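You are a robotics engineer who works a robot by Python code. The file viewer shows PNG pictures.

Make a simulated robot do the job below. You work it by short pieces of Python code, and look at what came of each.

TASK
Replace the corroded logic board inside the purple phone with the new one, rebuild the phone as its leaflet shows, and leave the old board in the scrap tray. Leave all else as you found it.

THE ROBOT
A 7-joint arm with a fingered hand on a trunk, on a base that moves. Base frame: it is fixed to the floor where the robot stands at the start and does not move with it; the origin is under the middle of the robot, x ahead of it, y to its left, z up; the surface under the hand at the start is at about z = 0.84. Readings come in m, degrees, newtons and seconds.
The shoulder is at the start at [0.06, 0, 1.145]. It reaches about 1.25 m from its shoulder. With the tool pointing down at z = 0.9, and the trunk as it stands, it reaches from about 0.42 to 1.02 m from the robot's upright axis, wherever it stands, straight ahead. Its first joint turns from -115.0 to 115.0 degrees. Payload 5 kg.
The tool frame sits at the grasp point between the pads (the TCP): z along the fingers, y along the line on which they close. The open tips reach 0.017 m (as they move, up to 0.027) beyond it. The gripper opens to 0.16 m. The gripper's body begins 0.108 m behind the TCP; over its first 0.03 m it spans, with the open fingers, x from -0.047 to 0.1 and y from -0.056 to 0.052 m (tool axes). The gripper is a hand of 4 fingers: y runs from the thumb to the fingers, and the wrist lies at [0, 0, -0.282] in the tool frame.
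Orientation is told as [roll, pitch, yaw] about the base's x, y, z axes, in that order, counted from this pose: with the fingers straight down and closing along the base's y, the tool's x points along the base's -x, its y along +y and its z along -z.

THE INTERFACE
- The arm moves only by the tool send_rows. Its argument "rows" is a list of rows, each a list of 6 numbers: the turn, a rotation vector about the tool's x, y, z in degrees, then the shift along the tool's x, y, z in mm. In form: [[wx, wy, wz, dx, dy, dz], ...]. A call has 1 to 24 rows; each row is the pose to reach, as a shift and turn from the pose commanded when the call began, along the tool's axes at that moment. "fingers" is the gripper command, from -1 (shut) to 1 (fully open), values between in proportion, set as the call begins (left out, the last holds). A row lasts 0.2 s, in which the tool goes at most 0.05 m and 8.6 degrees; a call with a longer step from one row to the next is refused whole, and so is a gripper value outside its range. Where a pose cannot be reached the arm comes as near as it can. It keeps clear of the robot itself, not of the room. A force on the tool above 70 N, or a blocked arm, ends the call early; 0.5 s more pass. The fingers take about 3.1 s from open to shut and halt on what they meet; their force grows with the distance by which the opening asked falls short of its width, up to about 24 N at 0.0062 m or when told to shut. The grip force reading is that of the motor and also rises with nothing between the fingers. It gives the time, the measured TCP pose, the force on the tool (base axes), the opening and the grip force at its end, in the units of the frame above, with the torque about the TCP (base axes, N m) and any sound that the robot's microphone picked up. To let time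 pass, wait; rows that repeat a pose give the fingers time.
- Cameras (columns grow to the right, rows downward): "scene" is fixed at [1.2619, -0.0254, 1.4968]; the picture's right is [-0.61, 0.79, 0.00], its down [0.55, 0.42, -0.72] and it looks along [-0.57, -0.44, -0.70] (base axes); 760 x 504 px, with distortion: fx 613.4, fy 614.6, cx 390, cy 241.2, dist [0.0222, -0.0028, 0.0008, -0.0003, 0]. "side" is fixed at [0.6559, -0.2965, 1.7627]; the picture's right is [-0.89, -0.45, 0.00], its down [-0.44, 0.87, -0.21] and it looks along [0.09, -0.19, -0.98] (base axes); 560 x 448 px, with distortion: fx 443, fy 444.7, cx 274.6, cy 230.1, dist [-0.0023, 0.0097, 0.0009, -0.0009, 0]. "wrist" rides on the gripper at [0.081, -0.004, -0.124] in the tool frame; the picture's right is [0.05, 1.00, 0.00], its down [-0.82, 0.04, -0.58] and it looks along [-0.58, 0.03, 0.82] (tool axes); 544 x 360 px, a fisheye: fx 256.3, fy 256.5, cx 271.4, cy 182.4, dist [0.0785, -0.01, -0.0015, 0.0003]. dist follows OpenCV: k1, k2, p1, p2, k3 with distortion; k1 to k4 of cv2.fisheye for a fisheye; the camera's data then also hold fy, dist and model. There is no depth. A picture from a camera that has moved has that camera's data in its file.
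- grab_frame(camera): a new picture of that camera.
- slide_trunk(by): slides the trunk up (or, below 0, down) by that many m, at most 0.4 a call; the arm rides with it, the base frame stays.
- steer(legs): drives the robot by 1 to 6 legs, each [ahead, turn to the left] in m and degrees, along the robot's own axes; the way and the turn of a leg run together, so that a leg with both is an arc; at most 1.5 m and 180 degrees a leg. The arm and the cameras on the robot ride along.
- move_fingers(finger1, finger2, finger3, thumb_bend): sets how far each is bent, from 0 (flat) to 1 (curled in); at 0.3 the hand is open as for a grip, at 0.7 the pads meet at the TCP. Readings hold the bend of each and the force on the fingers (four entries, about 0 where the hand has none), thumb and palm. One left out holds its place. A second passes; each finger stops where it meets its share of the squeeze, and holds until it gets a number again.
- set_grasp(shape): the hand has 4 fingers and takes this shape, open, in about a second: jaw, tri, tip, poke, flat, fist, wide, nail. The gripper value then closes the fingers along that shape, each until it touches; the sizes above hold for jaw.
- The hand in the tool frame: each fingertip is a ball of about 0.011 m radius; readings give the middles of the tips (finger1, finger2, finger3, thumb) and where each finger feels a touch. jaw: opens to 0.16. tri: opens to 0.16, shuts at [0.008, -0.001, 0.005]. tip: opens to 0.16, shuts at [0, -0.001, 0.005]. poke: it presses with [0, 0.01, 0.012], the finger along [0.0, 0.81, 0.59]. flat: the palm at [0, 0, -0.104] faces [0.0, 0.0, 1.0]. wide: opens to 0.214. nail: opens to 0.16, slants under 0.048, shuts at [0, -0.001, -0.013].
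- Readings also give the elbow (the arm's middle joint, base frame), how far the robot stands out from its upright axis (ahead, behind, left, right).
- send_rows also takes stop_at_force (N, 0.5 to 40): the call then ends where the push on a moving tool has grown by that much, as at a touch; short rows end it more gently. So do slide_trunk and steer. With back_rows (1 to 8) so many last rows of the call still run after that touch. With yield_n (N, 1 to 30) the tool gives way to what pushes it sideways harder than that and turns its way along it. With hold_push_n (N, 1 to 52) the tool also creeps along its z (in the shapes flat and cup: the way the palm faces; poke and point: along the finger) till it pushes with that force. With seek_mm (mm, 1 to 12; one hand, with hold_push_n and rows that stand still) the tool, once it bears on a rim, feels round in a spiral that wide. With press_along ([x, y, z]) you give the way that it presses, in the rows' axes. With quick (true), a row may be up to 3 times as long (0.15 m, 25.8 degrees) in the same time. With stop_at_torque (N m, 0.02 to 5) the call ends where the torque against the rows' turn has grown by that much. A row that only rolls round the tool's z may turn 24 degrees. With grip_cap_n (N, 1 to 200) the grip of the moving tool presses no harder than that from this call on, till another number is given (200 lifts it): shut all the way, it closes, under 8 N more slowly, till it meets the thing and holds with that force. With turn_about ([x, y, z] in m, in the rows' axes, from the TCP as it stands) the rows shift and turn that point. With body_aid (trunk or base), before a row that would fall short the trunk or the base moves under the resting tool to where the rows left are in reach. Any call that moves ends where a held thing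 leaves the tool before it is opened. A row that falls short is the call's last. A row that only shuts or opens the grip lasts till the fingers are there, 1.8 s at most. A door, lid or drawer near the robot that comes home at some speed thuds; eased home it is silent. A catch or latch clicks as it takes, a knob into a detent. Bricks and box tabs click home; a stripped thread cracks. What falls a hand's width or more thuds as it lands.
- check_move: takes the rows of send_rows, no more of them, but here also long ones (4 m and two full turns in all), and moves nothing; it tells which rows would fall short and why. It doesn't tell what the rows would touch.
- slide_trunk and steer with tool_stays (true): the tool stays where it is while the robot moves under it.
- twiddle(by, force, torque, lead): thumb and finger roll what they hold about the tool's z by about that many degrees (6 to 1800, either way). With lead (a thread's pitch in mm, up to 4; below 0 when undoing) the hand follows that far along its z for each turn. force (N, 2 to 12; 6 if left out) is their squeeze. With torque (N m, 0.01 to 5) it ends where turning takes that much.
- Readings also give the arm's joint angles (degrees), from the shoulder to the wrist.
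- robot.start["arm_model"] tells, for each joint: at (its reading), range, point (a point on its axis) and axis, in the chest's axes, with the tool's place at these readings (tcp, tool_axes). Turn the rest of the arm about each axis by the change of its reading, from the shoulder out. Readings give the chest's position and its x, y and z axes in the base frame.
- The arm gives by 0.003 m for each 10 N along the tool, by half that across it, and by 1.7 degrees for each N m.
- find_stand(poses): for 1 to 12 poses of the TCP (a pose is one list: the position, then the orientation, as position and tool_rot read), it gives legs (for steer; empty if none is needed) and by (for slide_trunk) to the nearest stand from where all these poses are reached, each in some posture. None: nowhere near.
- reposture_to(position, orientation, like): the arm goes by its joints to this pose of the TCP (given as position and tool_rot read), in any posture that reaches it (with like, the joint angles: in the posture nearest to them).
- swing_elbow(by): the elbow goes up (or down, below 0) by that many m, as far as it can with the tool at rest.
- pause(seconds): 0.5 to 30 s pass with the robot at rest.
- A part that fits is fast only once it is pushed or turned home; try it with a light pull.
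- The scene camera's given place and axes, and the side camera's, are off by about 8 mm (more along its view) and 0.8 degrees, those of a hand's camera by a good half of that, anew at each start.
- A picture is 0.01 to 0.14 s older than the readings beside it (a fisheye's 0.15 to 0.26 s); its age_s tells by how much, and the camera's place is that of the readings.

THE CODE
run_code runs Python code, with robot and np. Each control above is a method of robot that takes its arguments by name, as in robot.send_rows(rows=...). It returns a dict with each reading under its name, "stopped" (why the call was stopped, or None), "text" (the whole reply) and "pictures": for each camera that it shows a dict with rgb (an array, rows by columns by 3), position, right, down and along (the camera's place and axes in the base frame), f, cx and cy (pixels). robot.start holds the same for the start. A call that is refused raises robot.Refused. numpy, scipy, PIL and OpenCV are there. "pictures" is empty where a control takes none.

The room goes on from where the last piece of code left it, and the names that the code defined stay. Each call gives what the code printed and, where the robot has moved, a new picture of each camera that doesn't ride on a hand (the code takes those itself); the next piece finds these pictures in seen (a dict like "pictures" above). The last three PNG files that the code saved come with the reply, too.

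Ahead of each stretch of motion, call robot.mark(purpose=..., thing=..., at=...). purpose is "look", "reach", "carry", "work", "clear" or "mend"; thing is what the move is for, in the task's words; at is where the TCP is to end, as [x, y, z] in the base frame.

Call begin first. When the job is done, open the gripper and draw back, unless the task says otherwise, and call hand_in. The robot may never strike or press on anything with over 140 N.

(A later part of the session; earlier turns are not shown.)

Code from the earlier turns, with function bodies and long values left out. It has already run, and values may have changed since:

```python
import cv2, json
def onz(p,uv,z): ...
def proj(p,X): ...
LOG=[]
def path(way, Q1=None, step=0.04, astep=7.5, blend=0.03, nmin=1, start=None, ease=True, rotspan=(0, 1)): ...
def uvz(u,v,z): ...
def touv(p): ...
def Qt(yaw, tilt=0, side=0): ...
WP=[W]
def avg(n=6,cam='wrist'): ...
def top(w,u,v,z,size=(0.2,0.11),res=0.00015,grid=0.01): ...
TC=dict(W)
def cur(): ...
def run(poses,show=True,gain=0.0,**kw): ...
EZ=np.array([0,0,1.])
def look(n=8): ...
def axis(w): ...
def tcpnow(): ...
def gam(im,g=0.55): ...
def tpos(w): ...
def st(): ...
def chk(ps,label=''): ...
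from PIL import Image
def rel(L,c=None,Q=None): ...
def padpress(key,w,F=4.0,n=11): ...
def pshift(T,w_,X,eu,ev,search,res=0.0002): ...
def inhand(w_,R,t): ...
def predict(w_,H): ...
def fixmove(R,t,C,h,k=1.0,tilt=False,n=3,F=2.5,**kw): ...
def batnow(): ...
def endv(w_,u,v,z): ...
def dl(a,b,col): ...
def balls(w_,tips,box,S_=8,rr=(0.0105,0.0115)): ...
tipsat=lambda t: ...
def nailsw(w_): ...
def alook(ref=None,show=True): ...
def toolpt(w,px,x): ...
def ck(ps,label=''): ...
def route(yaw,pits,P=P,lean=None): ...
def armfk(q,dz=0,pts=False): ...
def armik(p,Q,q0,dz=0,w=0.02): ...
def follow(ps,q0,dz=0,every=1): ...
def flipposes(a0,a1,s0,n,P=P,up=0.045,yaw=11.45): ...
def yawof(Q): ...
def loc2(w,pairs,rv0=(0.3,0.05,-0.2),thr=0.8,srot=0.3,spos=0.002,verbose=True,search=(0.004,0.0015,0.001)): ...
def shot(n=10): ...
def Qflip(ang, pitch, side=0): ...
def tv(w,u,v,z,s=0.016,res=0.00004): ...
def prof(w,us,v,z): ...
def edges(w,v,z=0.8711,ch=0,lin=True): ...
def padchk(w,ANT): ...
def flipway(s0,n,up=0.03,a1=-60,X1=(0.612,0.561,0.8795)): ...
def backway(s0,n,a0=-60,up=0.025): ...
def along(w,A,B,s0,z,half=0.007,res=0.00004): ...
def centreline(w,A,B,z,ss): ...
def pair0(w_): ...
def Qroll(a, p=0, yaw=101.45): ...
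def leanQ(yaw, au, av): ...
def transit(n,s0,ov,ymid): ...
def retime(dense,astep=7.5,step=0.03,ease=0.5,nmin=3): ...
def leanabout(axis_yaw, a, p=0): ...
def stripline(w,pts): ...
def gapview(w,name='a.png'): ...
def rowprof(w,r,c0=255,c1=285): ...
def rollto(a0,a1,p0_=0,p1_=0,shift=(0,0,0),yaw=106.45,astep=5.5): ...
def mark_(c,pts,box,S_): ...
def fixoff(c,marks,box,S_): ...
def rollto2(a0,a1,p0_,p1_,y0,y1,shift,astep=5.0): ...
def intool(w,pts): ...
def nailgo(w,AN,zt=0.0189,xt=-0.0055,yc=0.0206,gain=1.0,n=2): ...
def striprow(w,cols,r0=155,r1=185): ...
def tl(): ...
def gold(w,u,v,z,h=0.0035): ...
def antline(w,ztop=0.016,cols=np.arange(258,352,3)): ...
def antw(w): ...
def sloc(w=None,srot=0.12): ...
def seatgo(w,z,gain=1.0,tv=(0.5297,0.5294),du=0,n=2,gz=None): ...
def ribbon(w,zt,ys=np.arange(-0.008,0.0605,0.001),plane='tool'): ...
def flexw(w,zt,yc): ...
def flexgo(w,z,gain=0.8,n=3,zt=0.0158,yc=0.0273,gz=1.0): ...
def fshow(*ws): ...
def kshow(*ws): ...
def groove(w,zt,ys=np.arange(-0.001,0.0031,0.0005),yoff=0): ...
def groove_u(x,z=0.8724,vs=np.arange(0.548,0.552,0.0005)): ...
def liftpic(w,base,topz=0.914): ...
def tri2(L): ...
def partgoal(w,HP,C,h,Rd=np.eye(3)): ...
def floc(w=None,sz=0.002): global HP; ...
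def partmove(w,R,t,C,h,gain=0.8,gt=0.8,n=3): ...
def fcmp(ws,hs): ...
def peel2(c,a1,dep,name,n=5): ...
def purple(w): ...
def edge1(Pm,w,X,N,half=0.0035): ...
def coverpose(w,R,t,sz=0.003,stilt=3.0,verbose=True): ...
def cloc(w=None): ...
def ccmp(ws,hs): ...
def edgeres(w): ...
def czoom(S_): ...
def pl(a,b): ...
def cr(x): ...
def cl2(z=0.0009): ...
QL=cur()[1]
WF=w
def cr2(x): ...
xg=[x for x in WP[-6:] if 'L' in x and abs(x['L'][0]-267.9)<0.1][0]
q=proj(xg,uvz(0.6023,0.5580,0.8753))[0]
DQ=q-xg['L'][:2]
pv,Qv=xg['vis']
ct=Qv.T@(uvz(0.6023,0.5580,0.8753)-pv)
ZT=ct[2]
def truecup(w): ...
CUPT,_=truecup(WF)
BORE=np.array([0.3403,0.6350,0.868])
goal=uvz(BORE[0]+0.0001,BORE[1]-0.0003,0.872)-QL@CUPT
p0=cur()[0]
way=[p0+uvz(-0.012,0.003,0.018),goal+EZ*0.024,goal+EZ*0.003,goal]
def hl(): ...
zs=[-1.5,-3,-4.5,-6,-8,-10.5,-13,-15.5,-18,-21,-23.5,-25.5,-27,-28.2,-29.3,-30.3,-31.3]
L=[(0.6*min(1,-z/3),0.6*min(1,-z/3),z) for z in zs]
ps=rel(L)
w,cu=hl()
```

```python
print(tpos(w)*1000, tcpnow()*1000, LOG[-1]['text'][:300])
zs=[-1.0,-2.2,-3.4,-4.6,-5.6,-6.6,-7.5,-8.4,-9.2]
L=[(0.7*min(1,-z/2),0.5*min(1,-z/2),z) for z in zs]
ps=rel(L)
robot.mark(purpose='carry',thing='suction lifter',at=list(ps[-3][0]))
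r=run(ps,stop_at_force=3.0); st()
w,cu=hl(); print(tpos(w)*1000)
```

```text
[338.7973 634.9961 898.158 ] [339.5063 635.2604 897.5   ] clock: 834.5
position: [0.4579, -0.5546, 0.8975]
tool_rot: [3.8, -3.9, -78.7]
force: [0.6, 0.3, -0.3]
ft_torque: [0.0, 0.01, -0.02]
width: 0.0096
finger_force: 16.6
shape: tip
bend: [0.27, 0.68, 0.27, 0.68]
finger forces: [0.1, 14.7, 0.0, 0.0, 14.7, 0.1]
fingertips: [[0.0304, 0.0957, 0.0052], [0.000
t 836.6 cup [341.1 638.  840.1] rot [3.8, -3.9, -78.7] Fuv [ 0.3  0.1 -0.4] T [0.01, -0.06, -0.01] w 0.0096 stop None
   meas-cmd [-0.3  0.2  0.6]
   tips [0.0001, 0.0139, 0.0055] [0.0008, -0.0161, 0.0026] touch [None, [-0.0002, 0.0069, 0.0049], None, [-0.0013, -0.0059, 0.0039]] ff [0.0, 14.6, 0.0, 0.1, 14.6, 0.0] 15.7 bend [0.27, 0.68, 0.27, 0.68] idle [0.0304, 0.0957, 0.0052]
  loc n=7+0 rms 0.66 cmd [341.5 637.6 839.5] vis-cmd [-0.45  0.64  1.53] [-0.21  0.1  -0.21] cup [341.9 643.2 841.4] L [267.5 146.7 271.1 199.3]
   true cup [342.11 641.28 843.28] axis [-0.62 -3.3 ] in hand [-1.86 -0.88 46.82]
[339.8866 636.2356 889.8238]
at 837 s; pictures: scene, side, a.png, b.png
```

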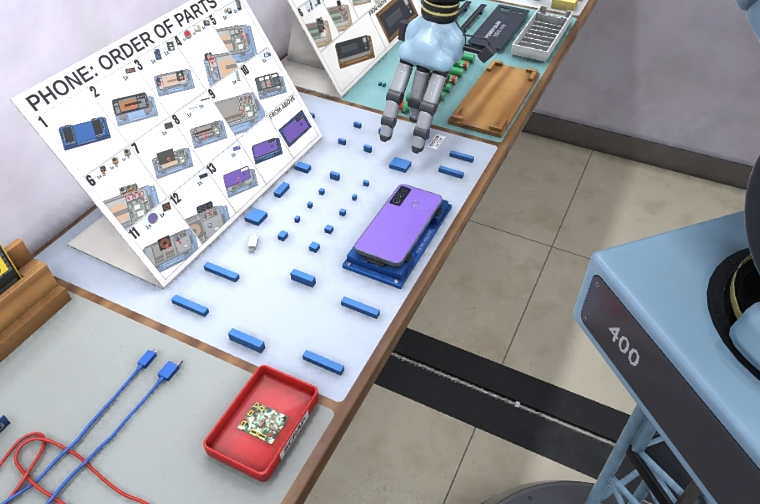

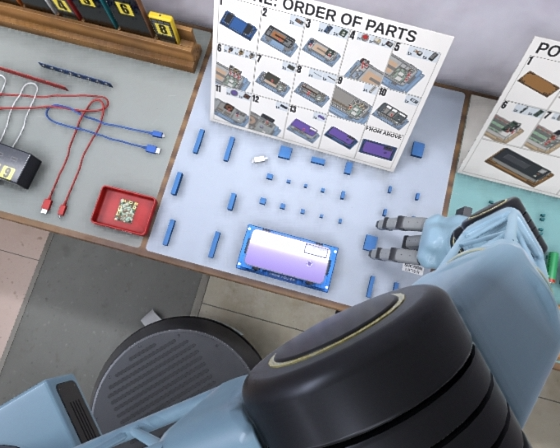

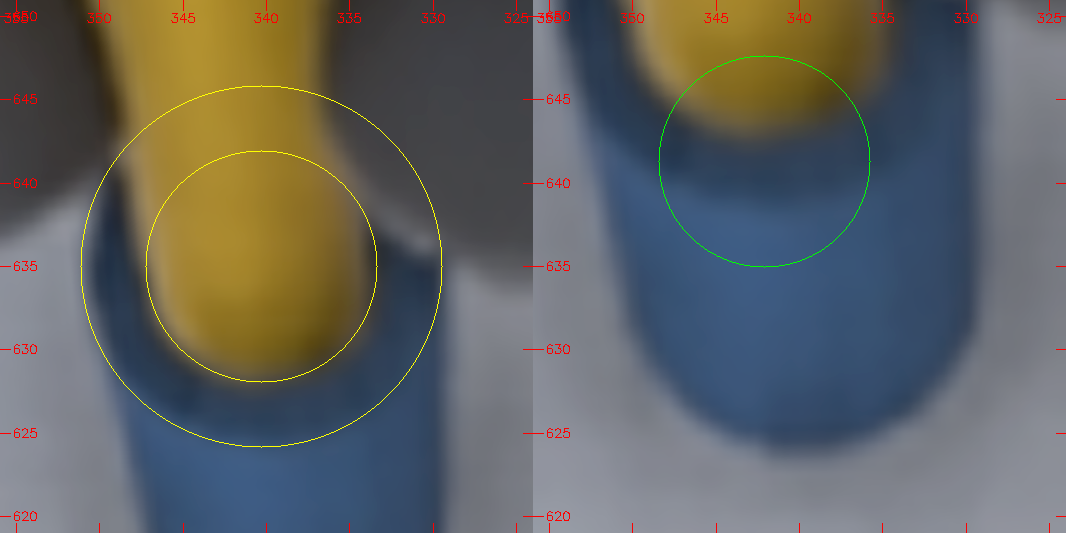

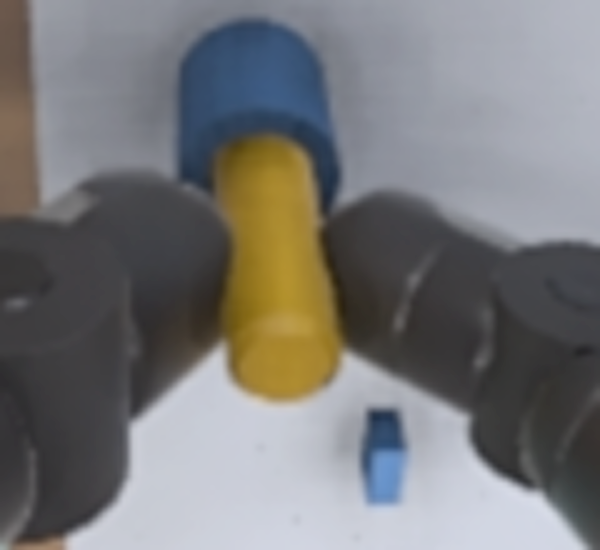

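```python
p0,Q0=cur(); goal=uvz(0.40,0.56,1.03)
ps=[(p0,Q0)]*2+path([p0+EZ*0.07,goal],Qt(-78.55),step=0.025,blend=0.05,rotspan=(0.25,1)); ps+=ps[-1:]*1
print(len(ps)); chk(ps)
robot.mark(purpose='clear',thing='suction lifter',at=list(goal))
HELD=False
r=run(ps,fingers=1.0); st()
w=look(14)
Image.fromarray(cv2.resize(np.clip(w['rgb'],0,255).astype(np.uint8),None,fx=2.5,fy=2.5,interpolation=cv2.INTER_CUBIC)).save('a.png')
s=avg(10,'scene'); Image.fromarray(cv2.resize(np.clip(s['rgb'],0,255).astype(np.uint8),None,fx=2,fy=2,interpolation=cv2.INTER_CUBIC)).save('b.png')
s0=robot.start['pictures']['scene']; Image.fromarray(cv2.resize(np.clip(s0['rgb'],0,255).astype(np.uint8),None,fx=2,fy=2,interpolation=cv2.INTER_CUBIC)).save('c.png')
```

```text
15
 every row is in reach
t 842.6 cup [397.1 559.2 981.8] rot [0.0, -0.4, -78.8] Fuv [ 0.3 -0.5  0. ] T [-0.05, -0.02, 0.0] w 0.1597 stop None
   meas-cmd [-0.9  0.2  0.6]
   tips [0.0003, 0.09, 0.0076] [-0.0003, -0.0923, 0.0038] touch None ff [0.1, 0.1, 0.0, 0.0, 0.0, 0.0] 0.0 bend [0.01, 0.3, 0.02, 0.3] idle [0.0295, 0.1248, -0.0142]
  loc n=16+0 rms 1.54 cmd [397.9 558.7 981.2] vis-cmd [-0.41  3.5  -0.  ] [-0.37 -0.06 -0.24]
at 843 s; pictures: scene, side, a.png, b.png, c.png
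```

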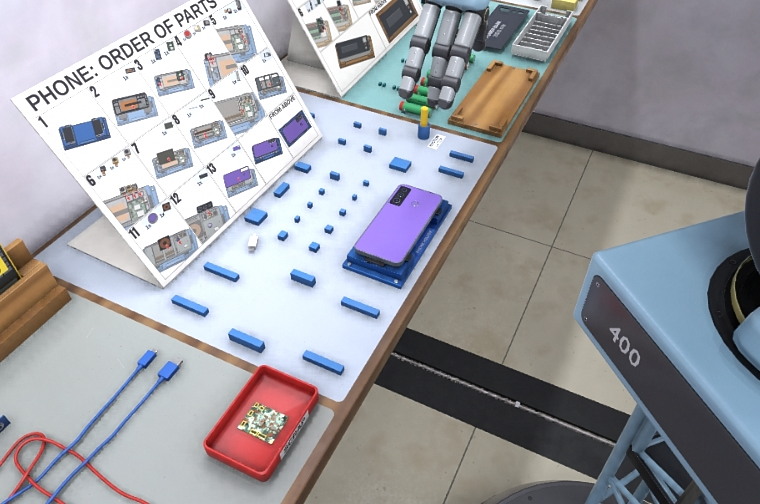

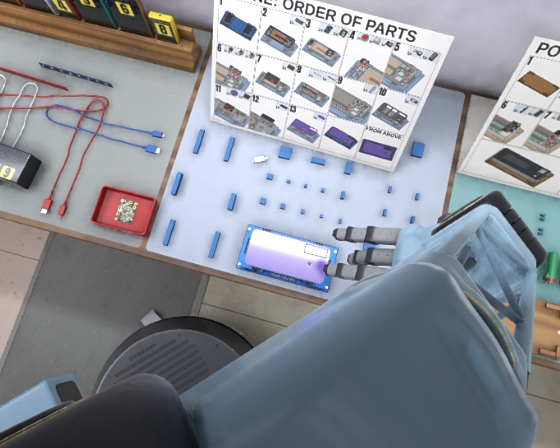

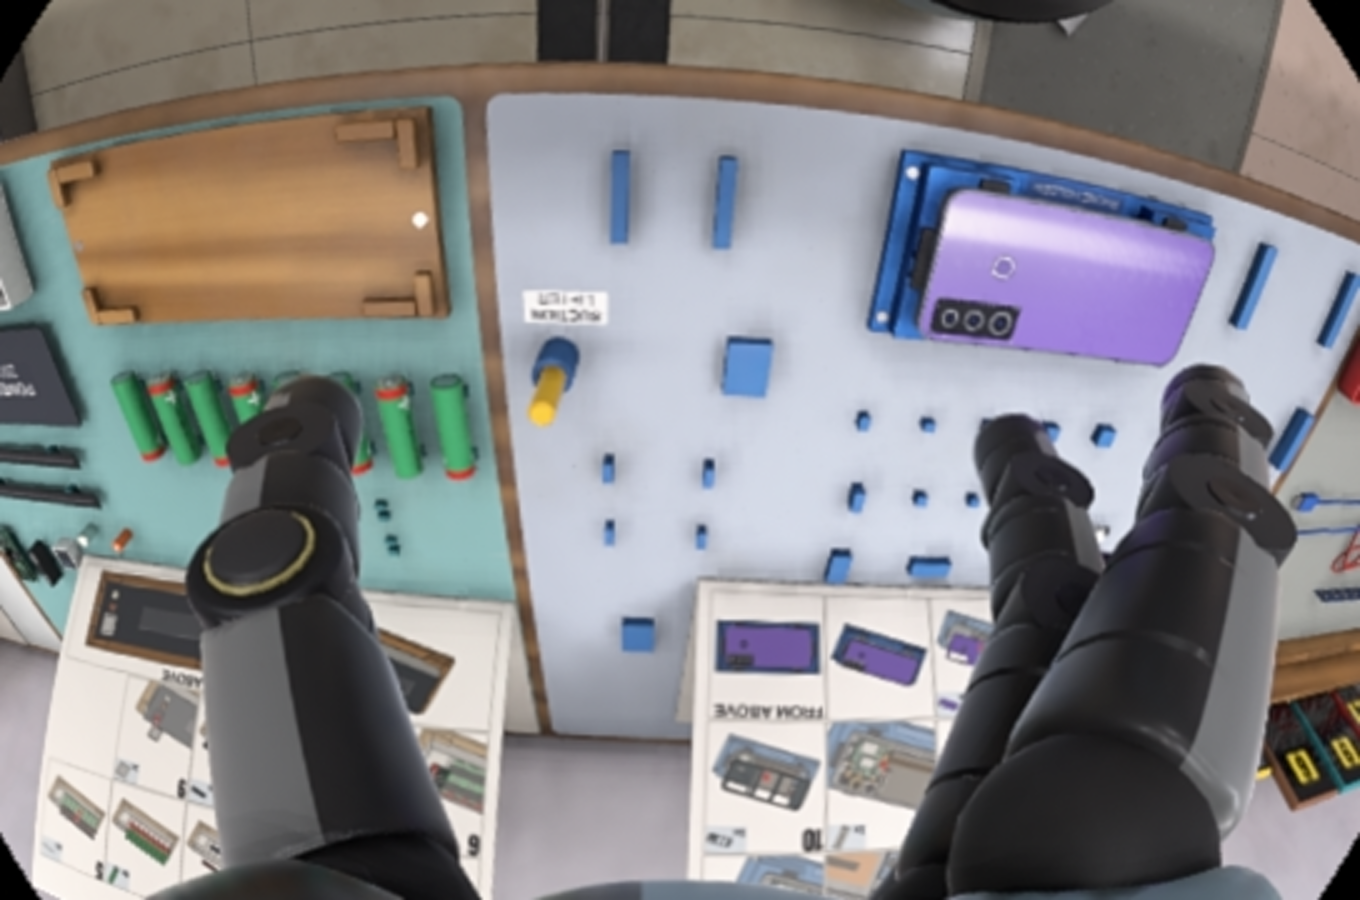

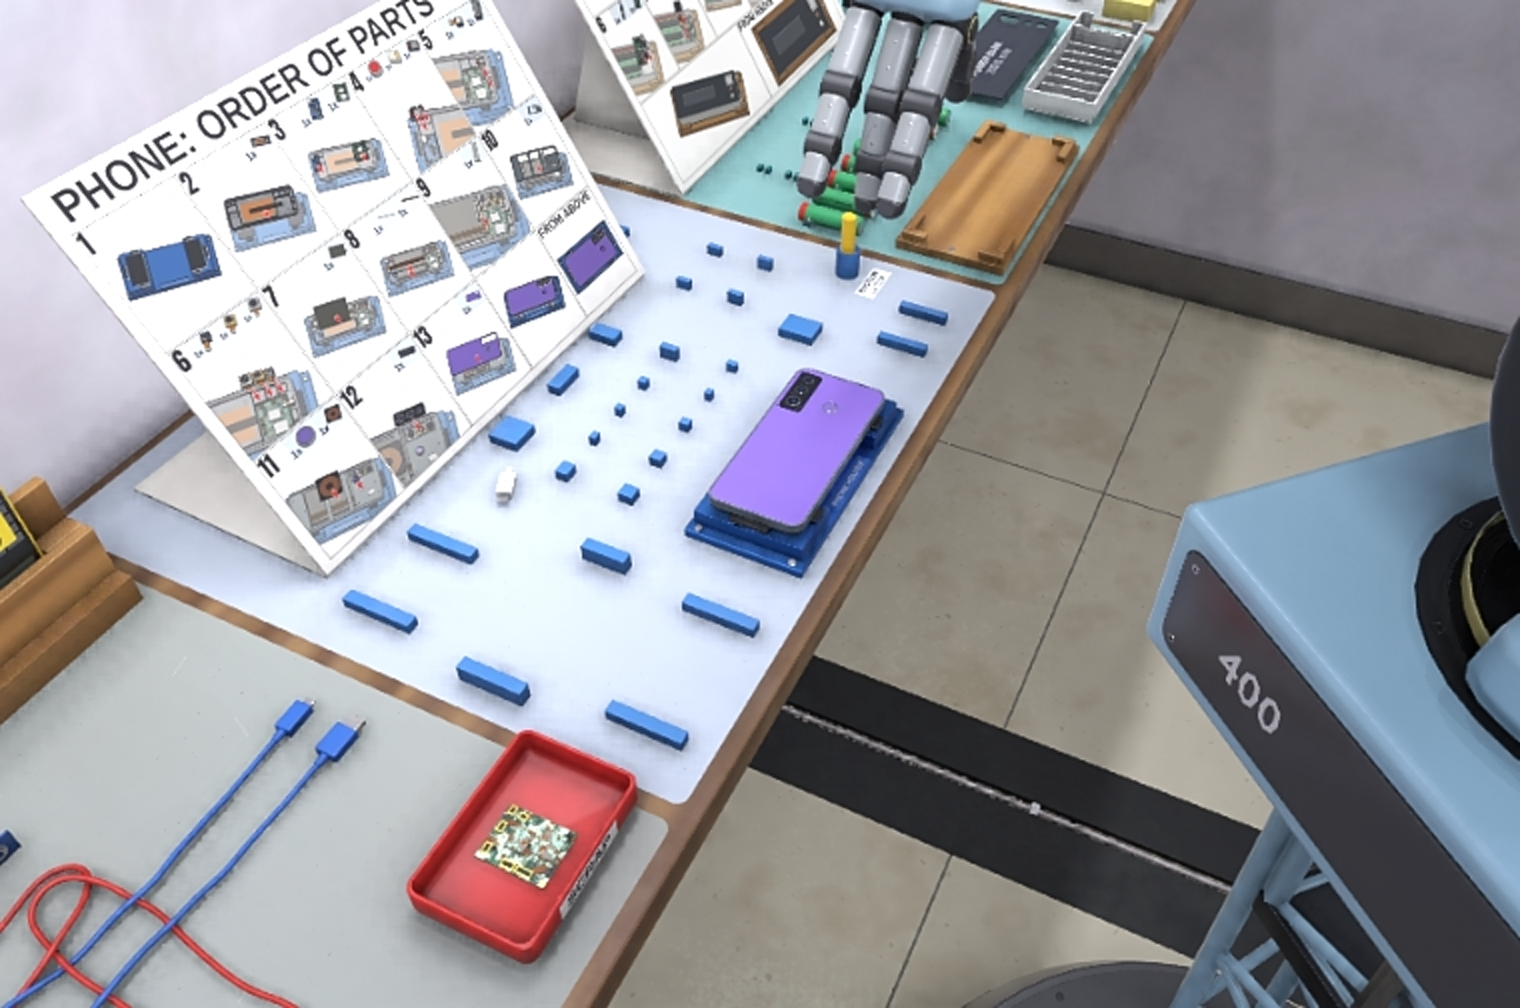

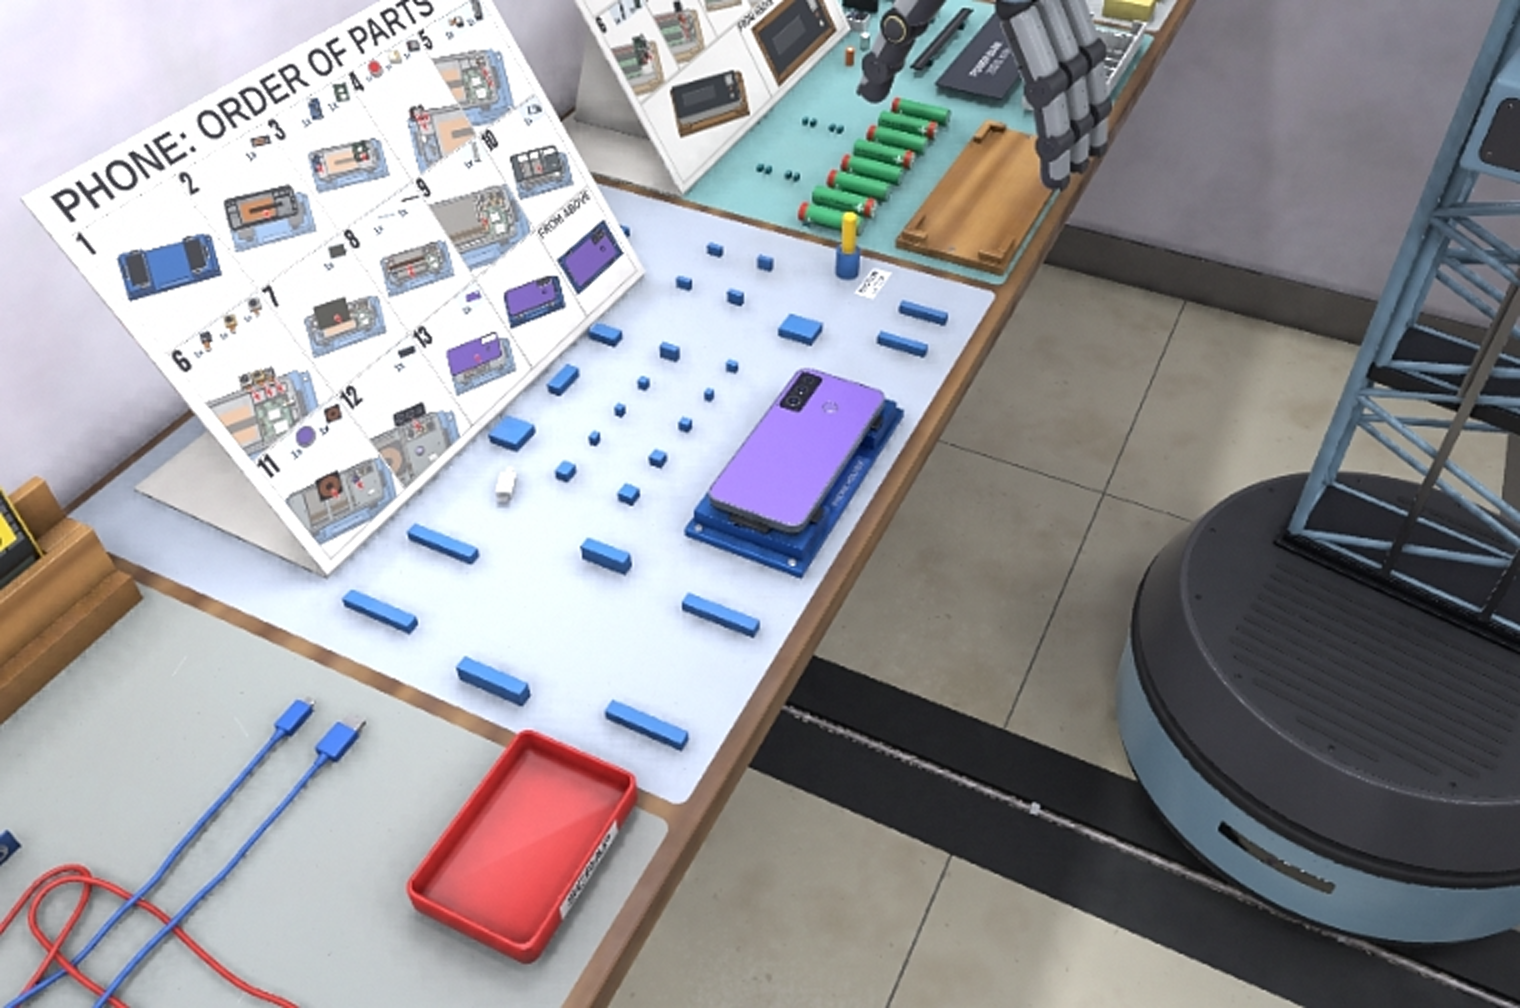

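```python
s2=avg(10,'side'); s20=robot.start['pictures']['side']
up=lambda a,f: cv2.resize(np.clip(a,0,255).astype(np.uint8),None,fx=f,fy=f,interpolation=cv2.INTER_CUBIC)
Image.fromarray(np.vstack([up(s20['rgb'][:330],2.4),up(s2['rgb'][:330],2.4)])).save('a.png')
def df(a,b):
    a=cv2.GaussianBlur(a.astype(np.float32),(0,0),0.8); b=cv2.GaussianBlur(b.astype(np.float32),(0,0),0.8)
    return np.clip(np.abs(a-b).max(2)*5,0,255)
Image.fromarray(up(df(s0['rgb'],s['rgb']),1.8)).save('b.png')
Image.fromarray(up(df(s20['rgb'],s2['rgb']),2)).save('c.png')
print([(i,x['heard']) for i,x in enumerate(LOG) if x.get('heard') and i>370])
```

```text
[(372, 'snap'), (373, 'pop'), (374, 'snap'), (383, 'snap'), (395, 'snap'), (434, 'snap')]
at 843 s; pictures: a.png, b.png, c.png
```

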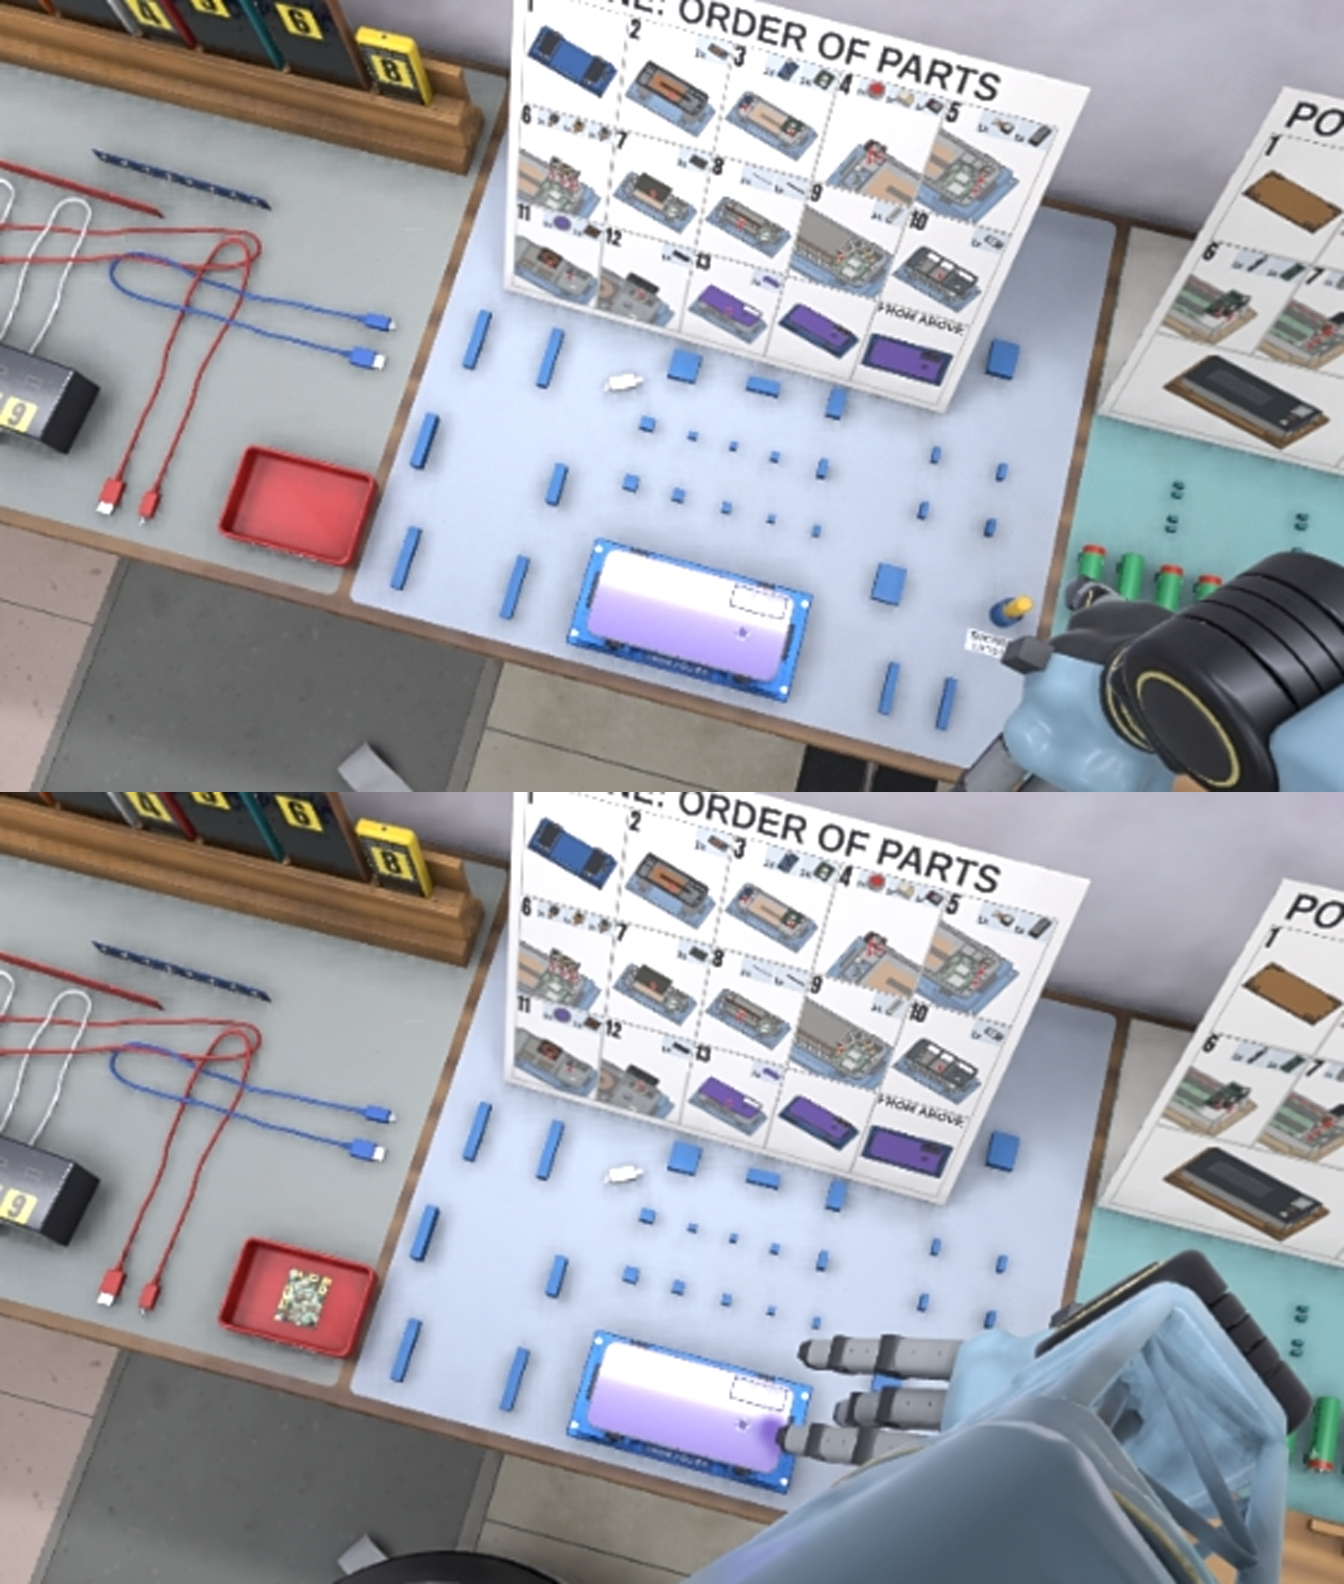

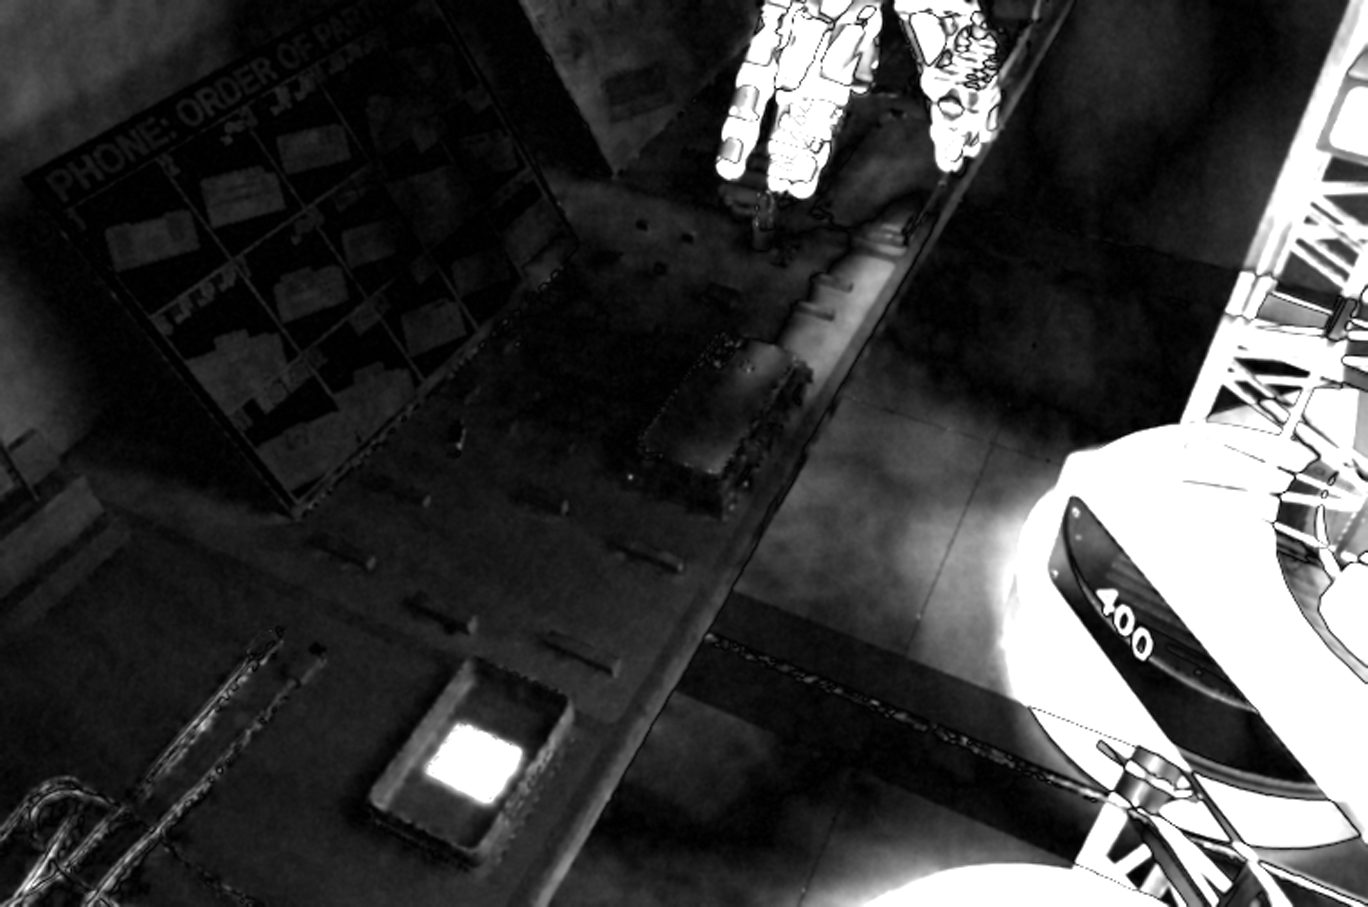

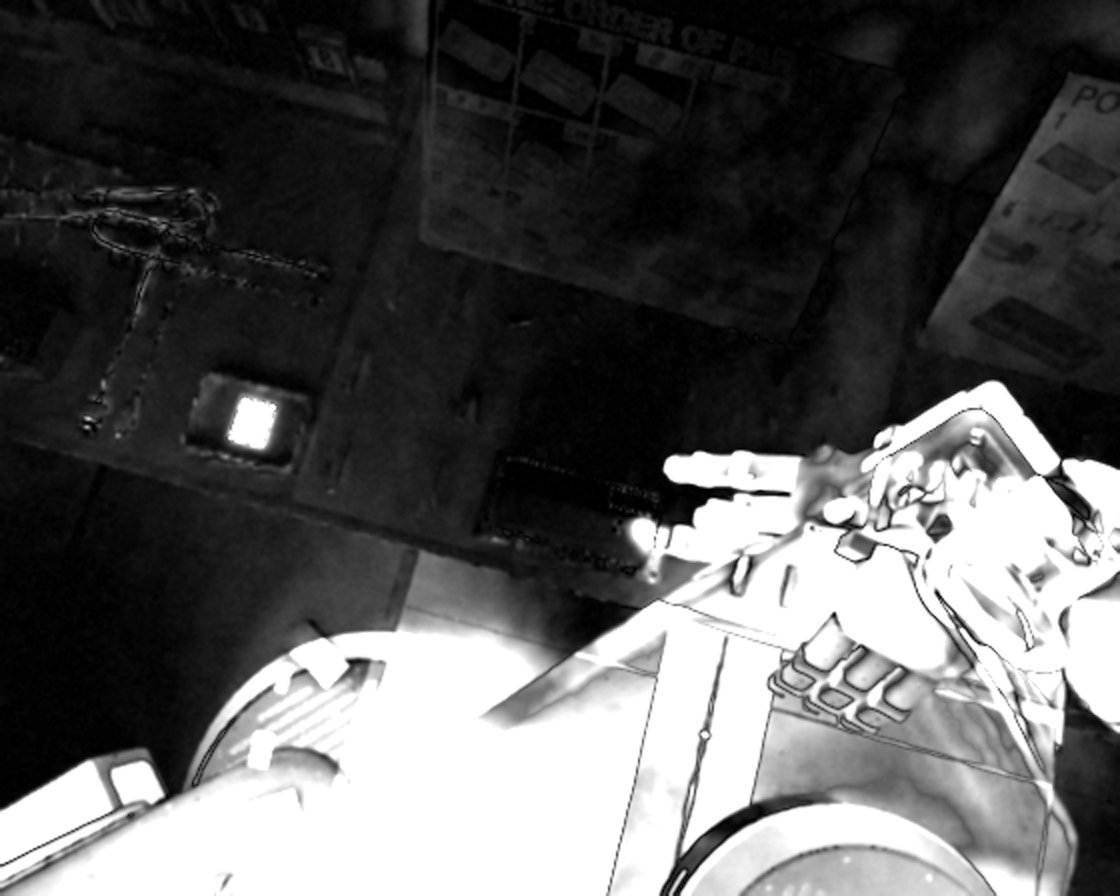

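Request:
hand_in()

```text
Handed in.
```

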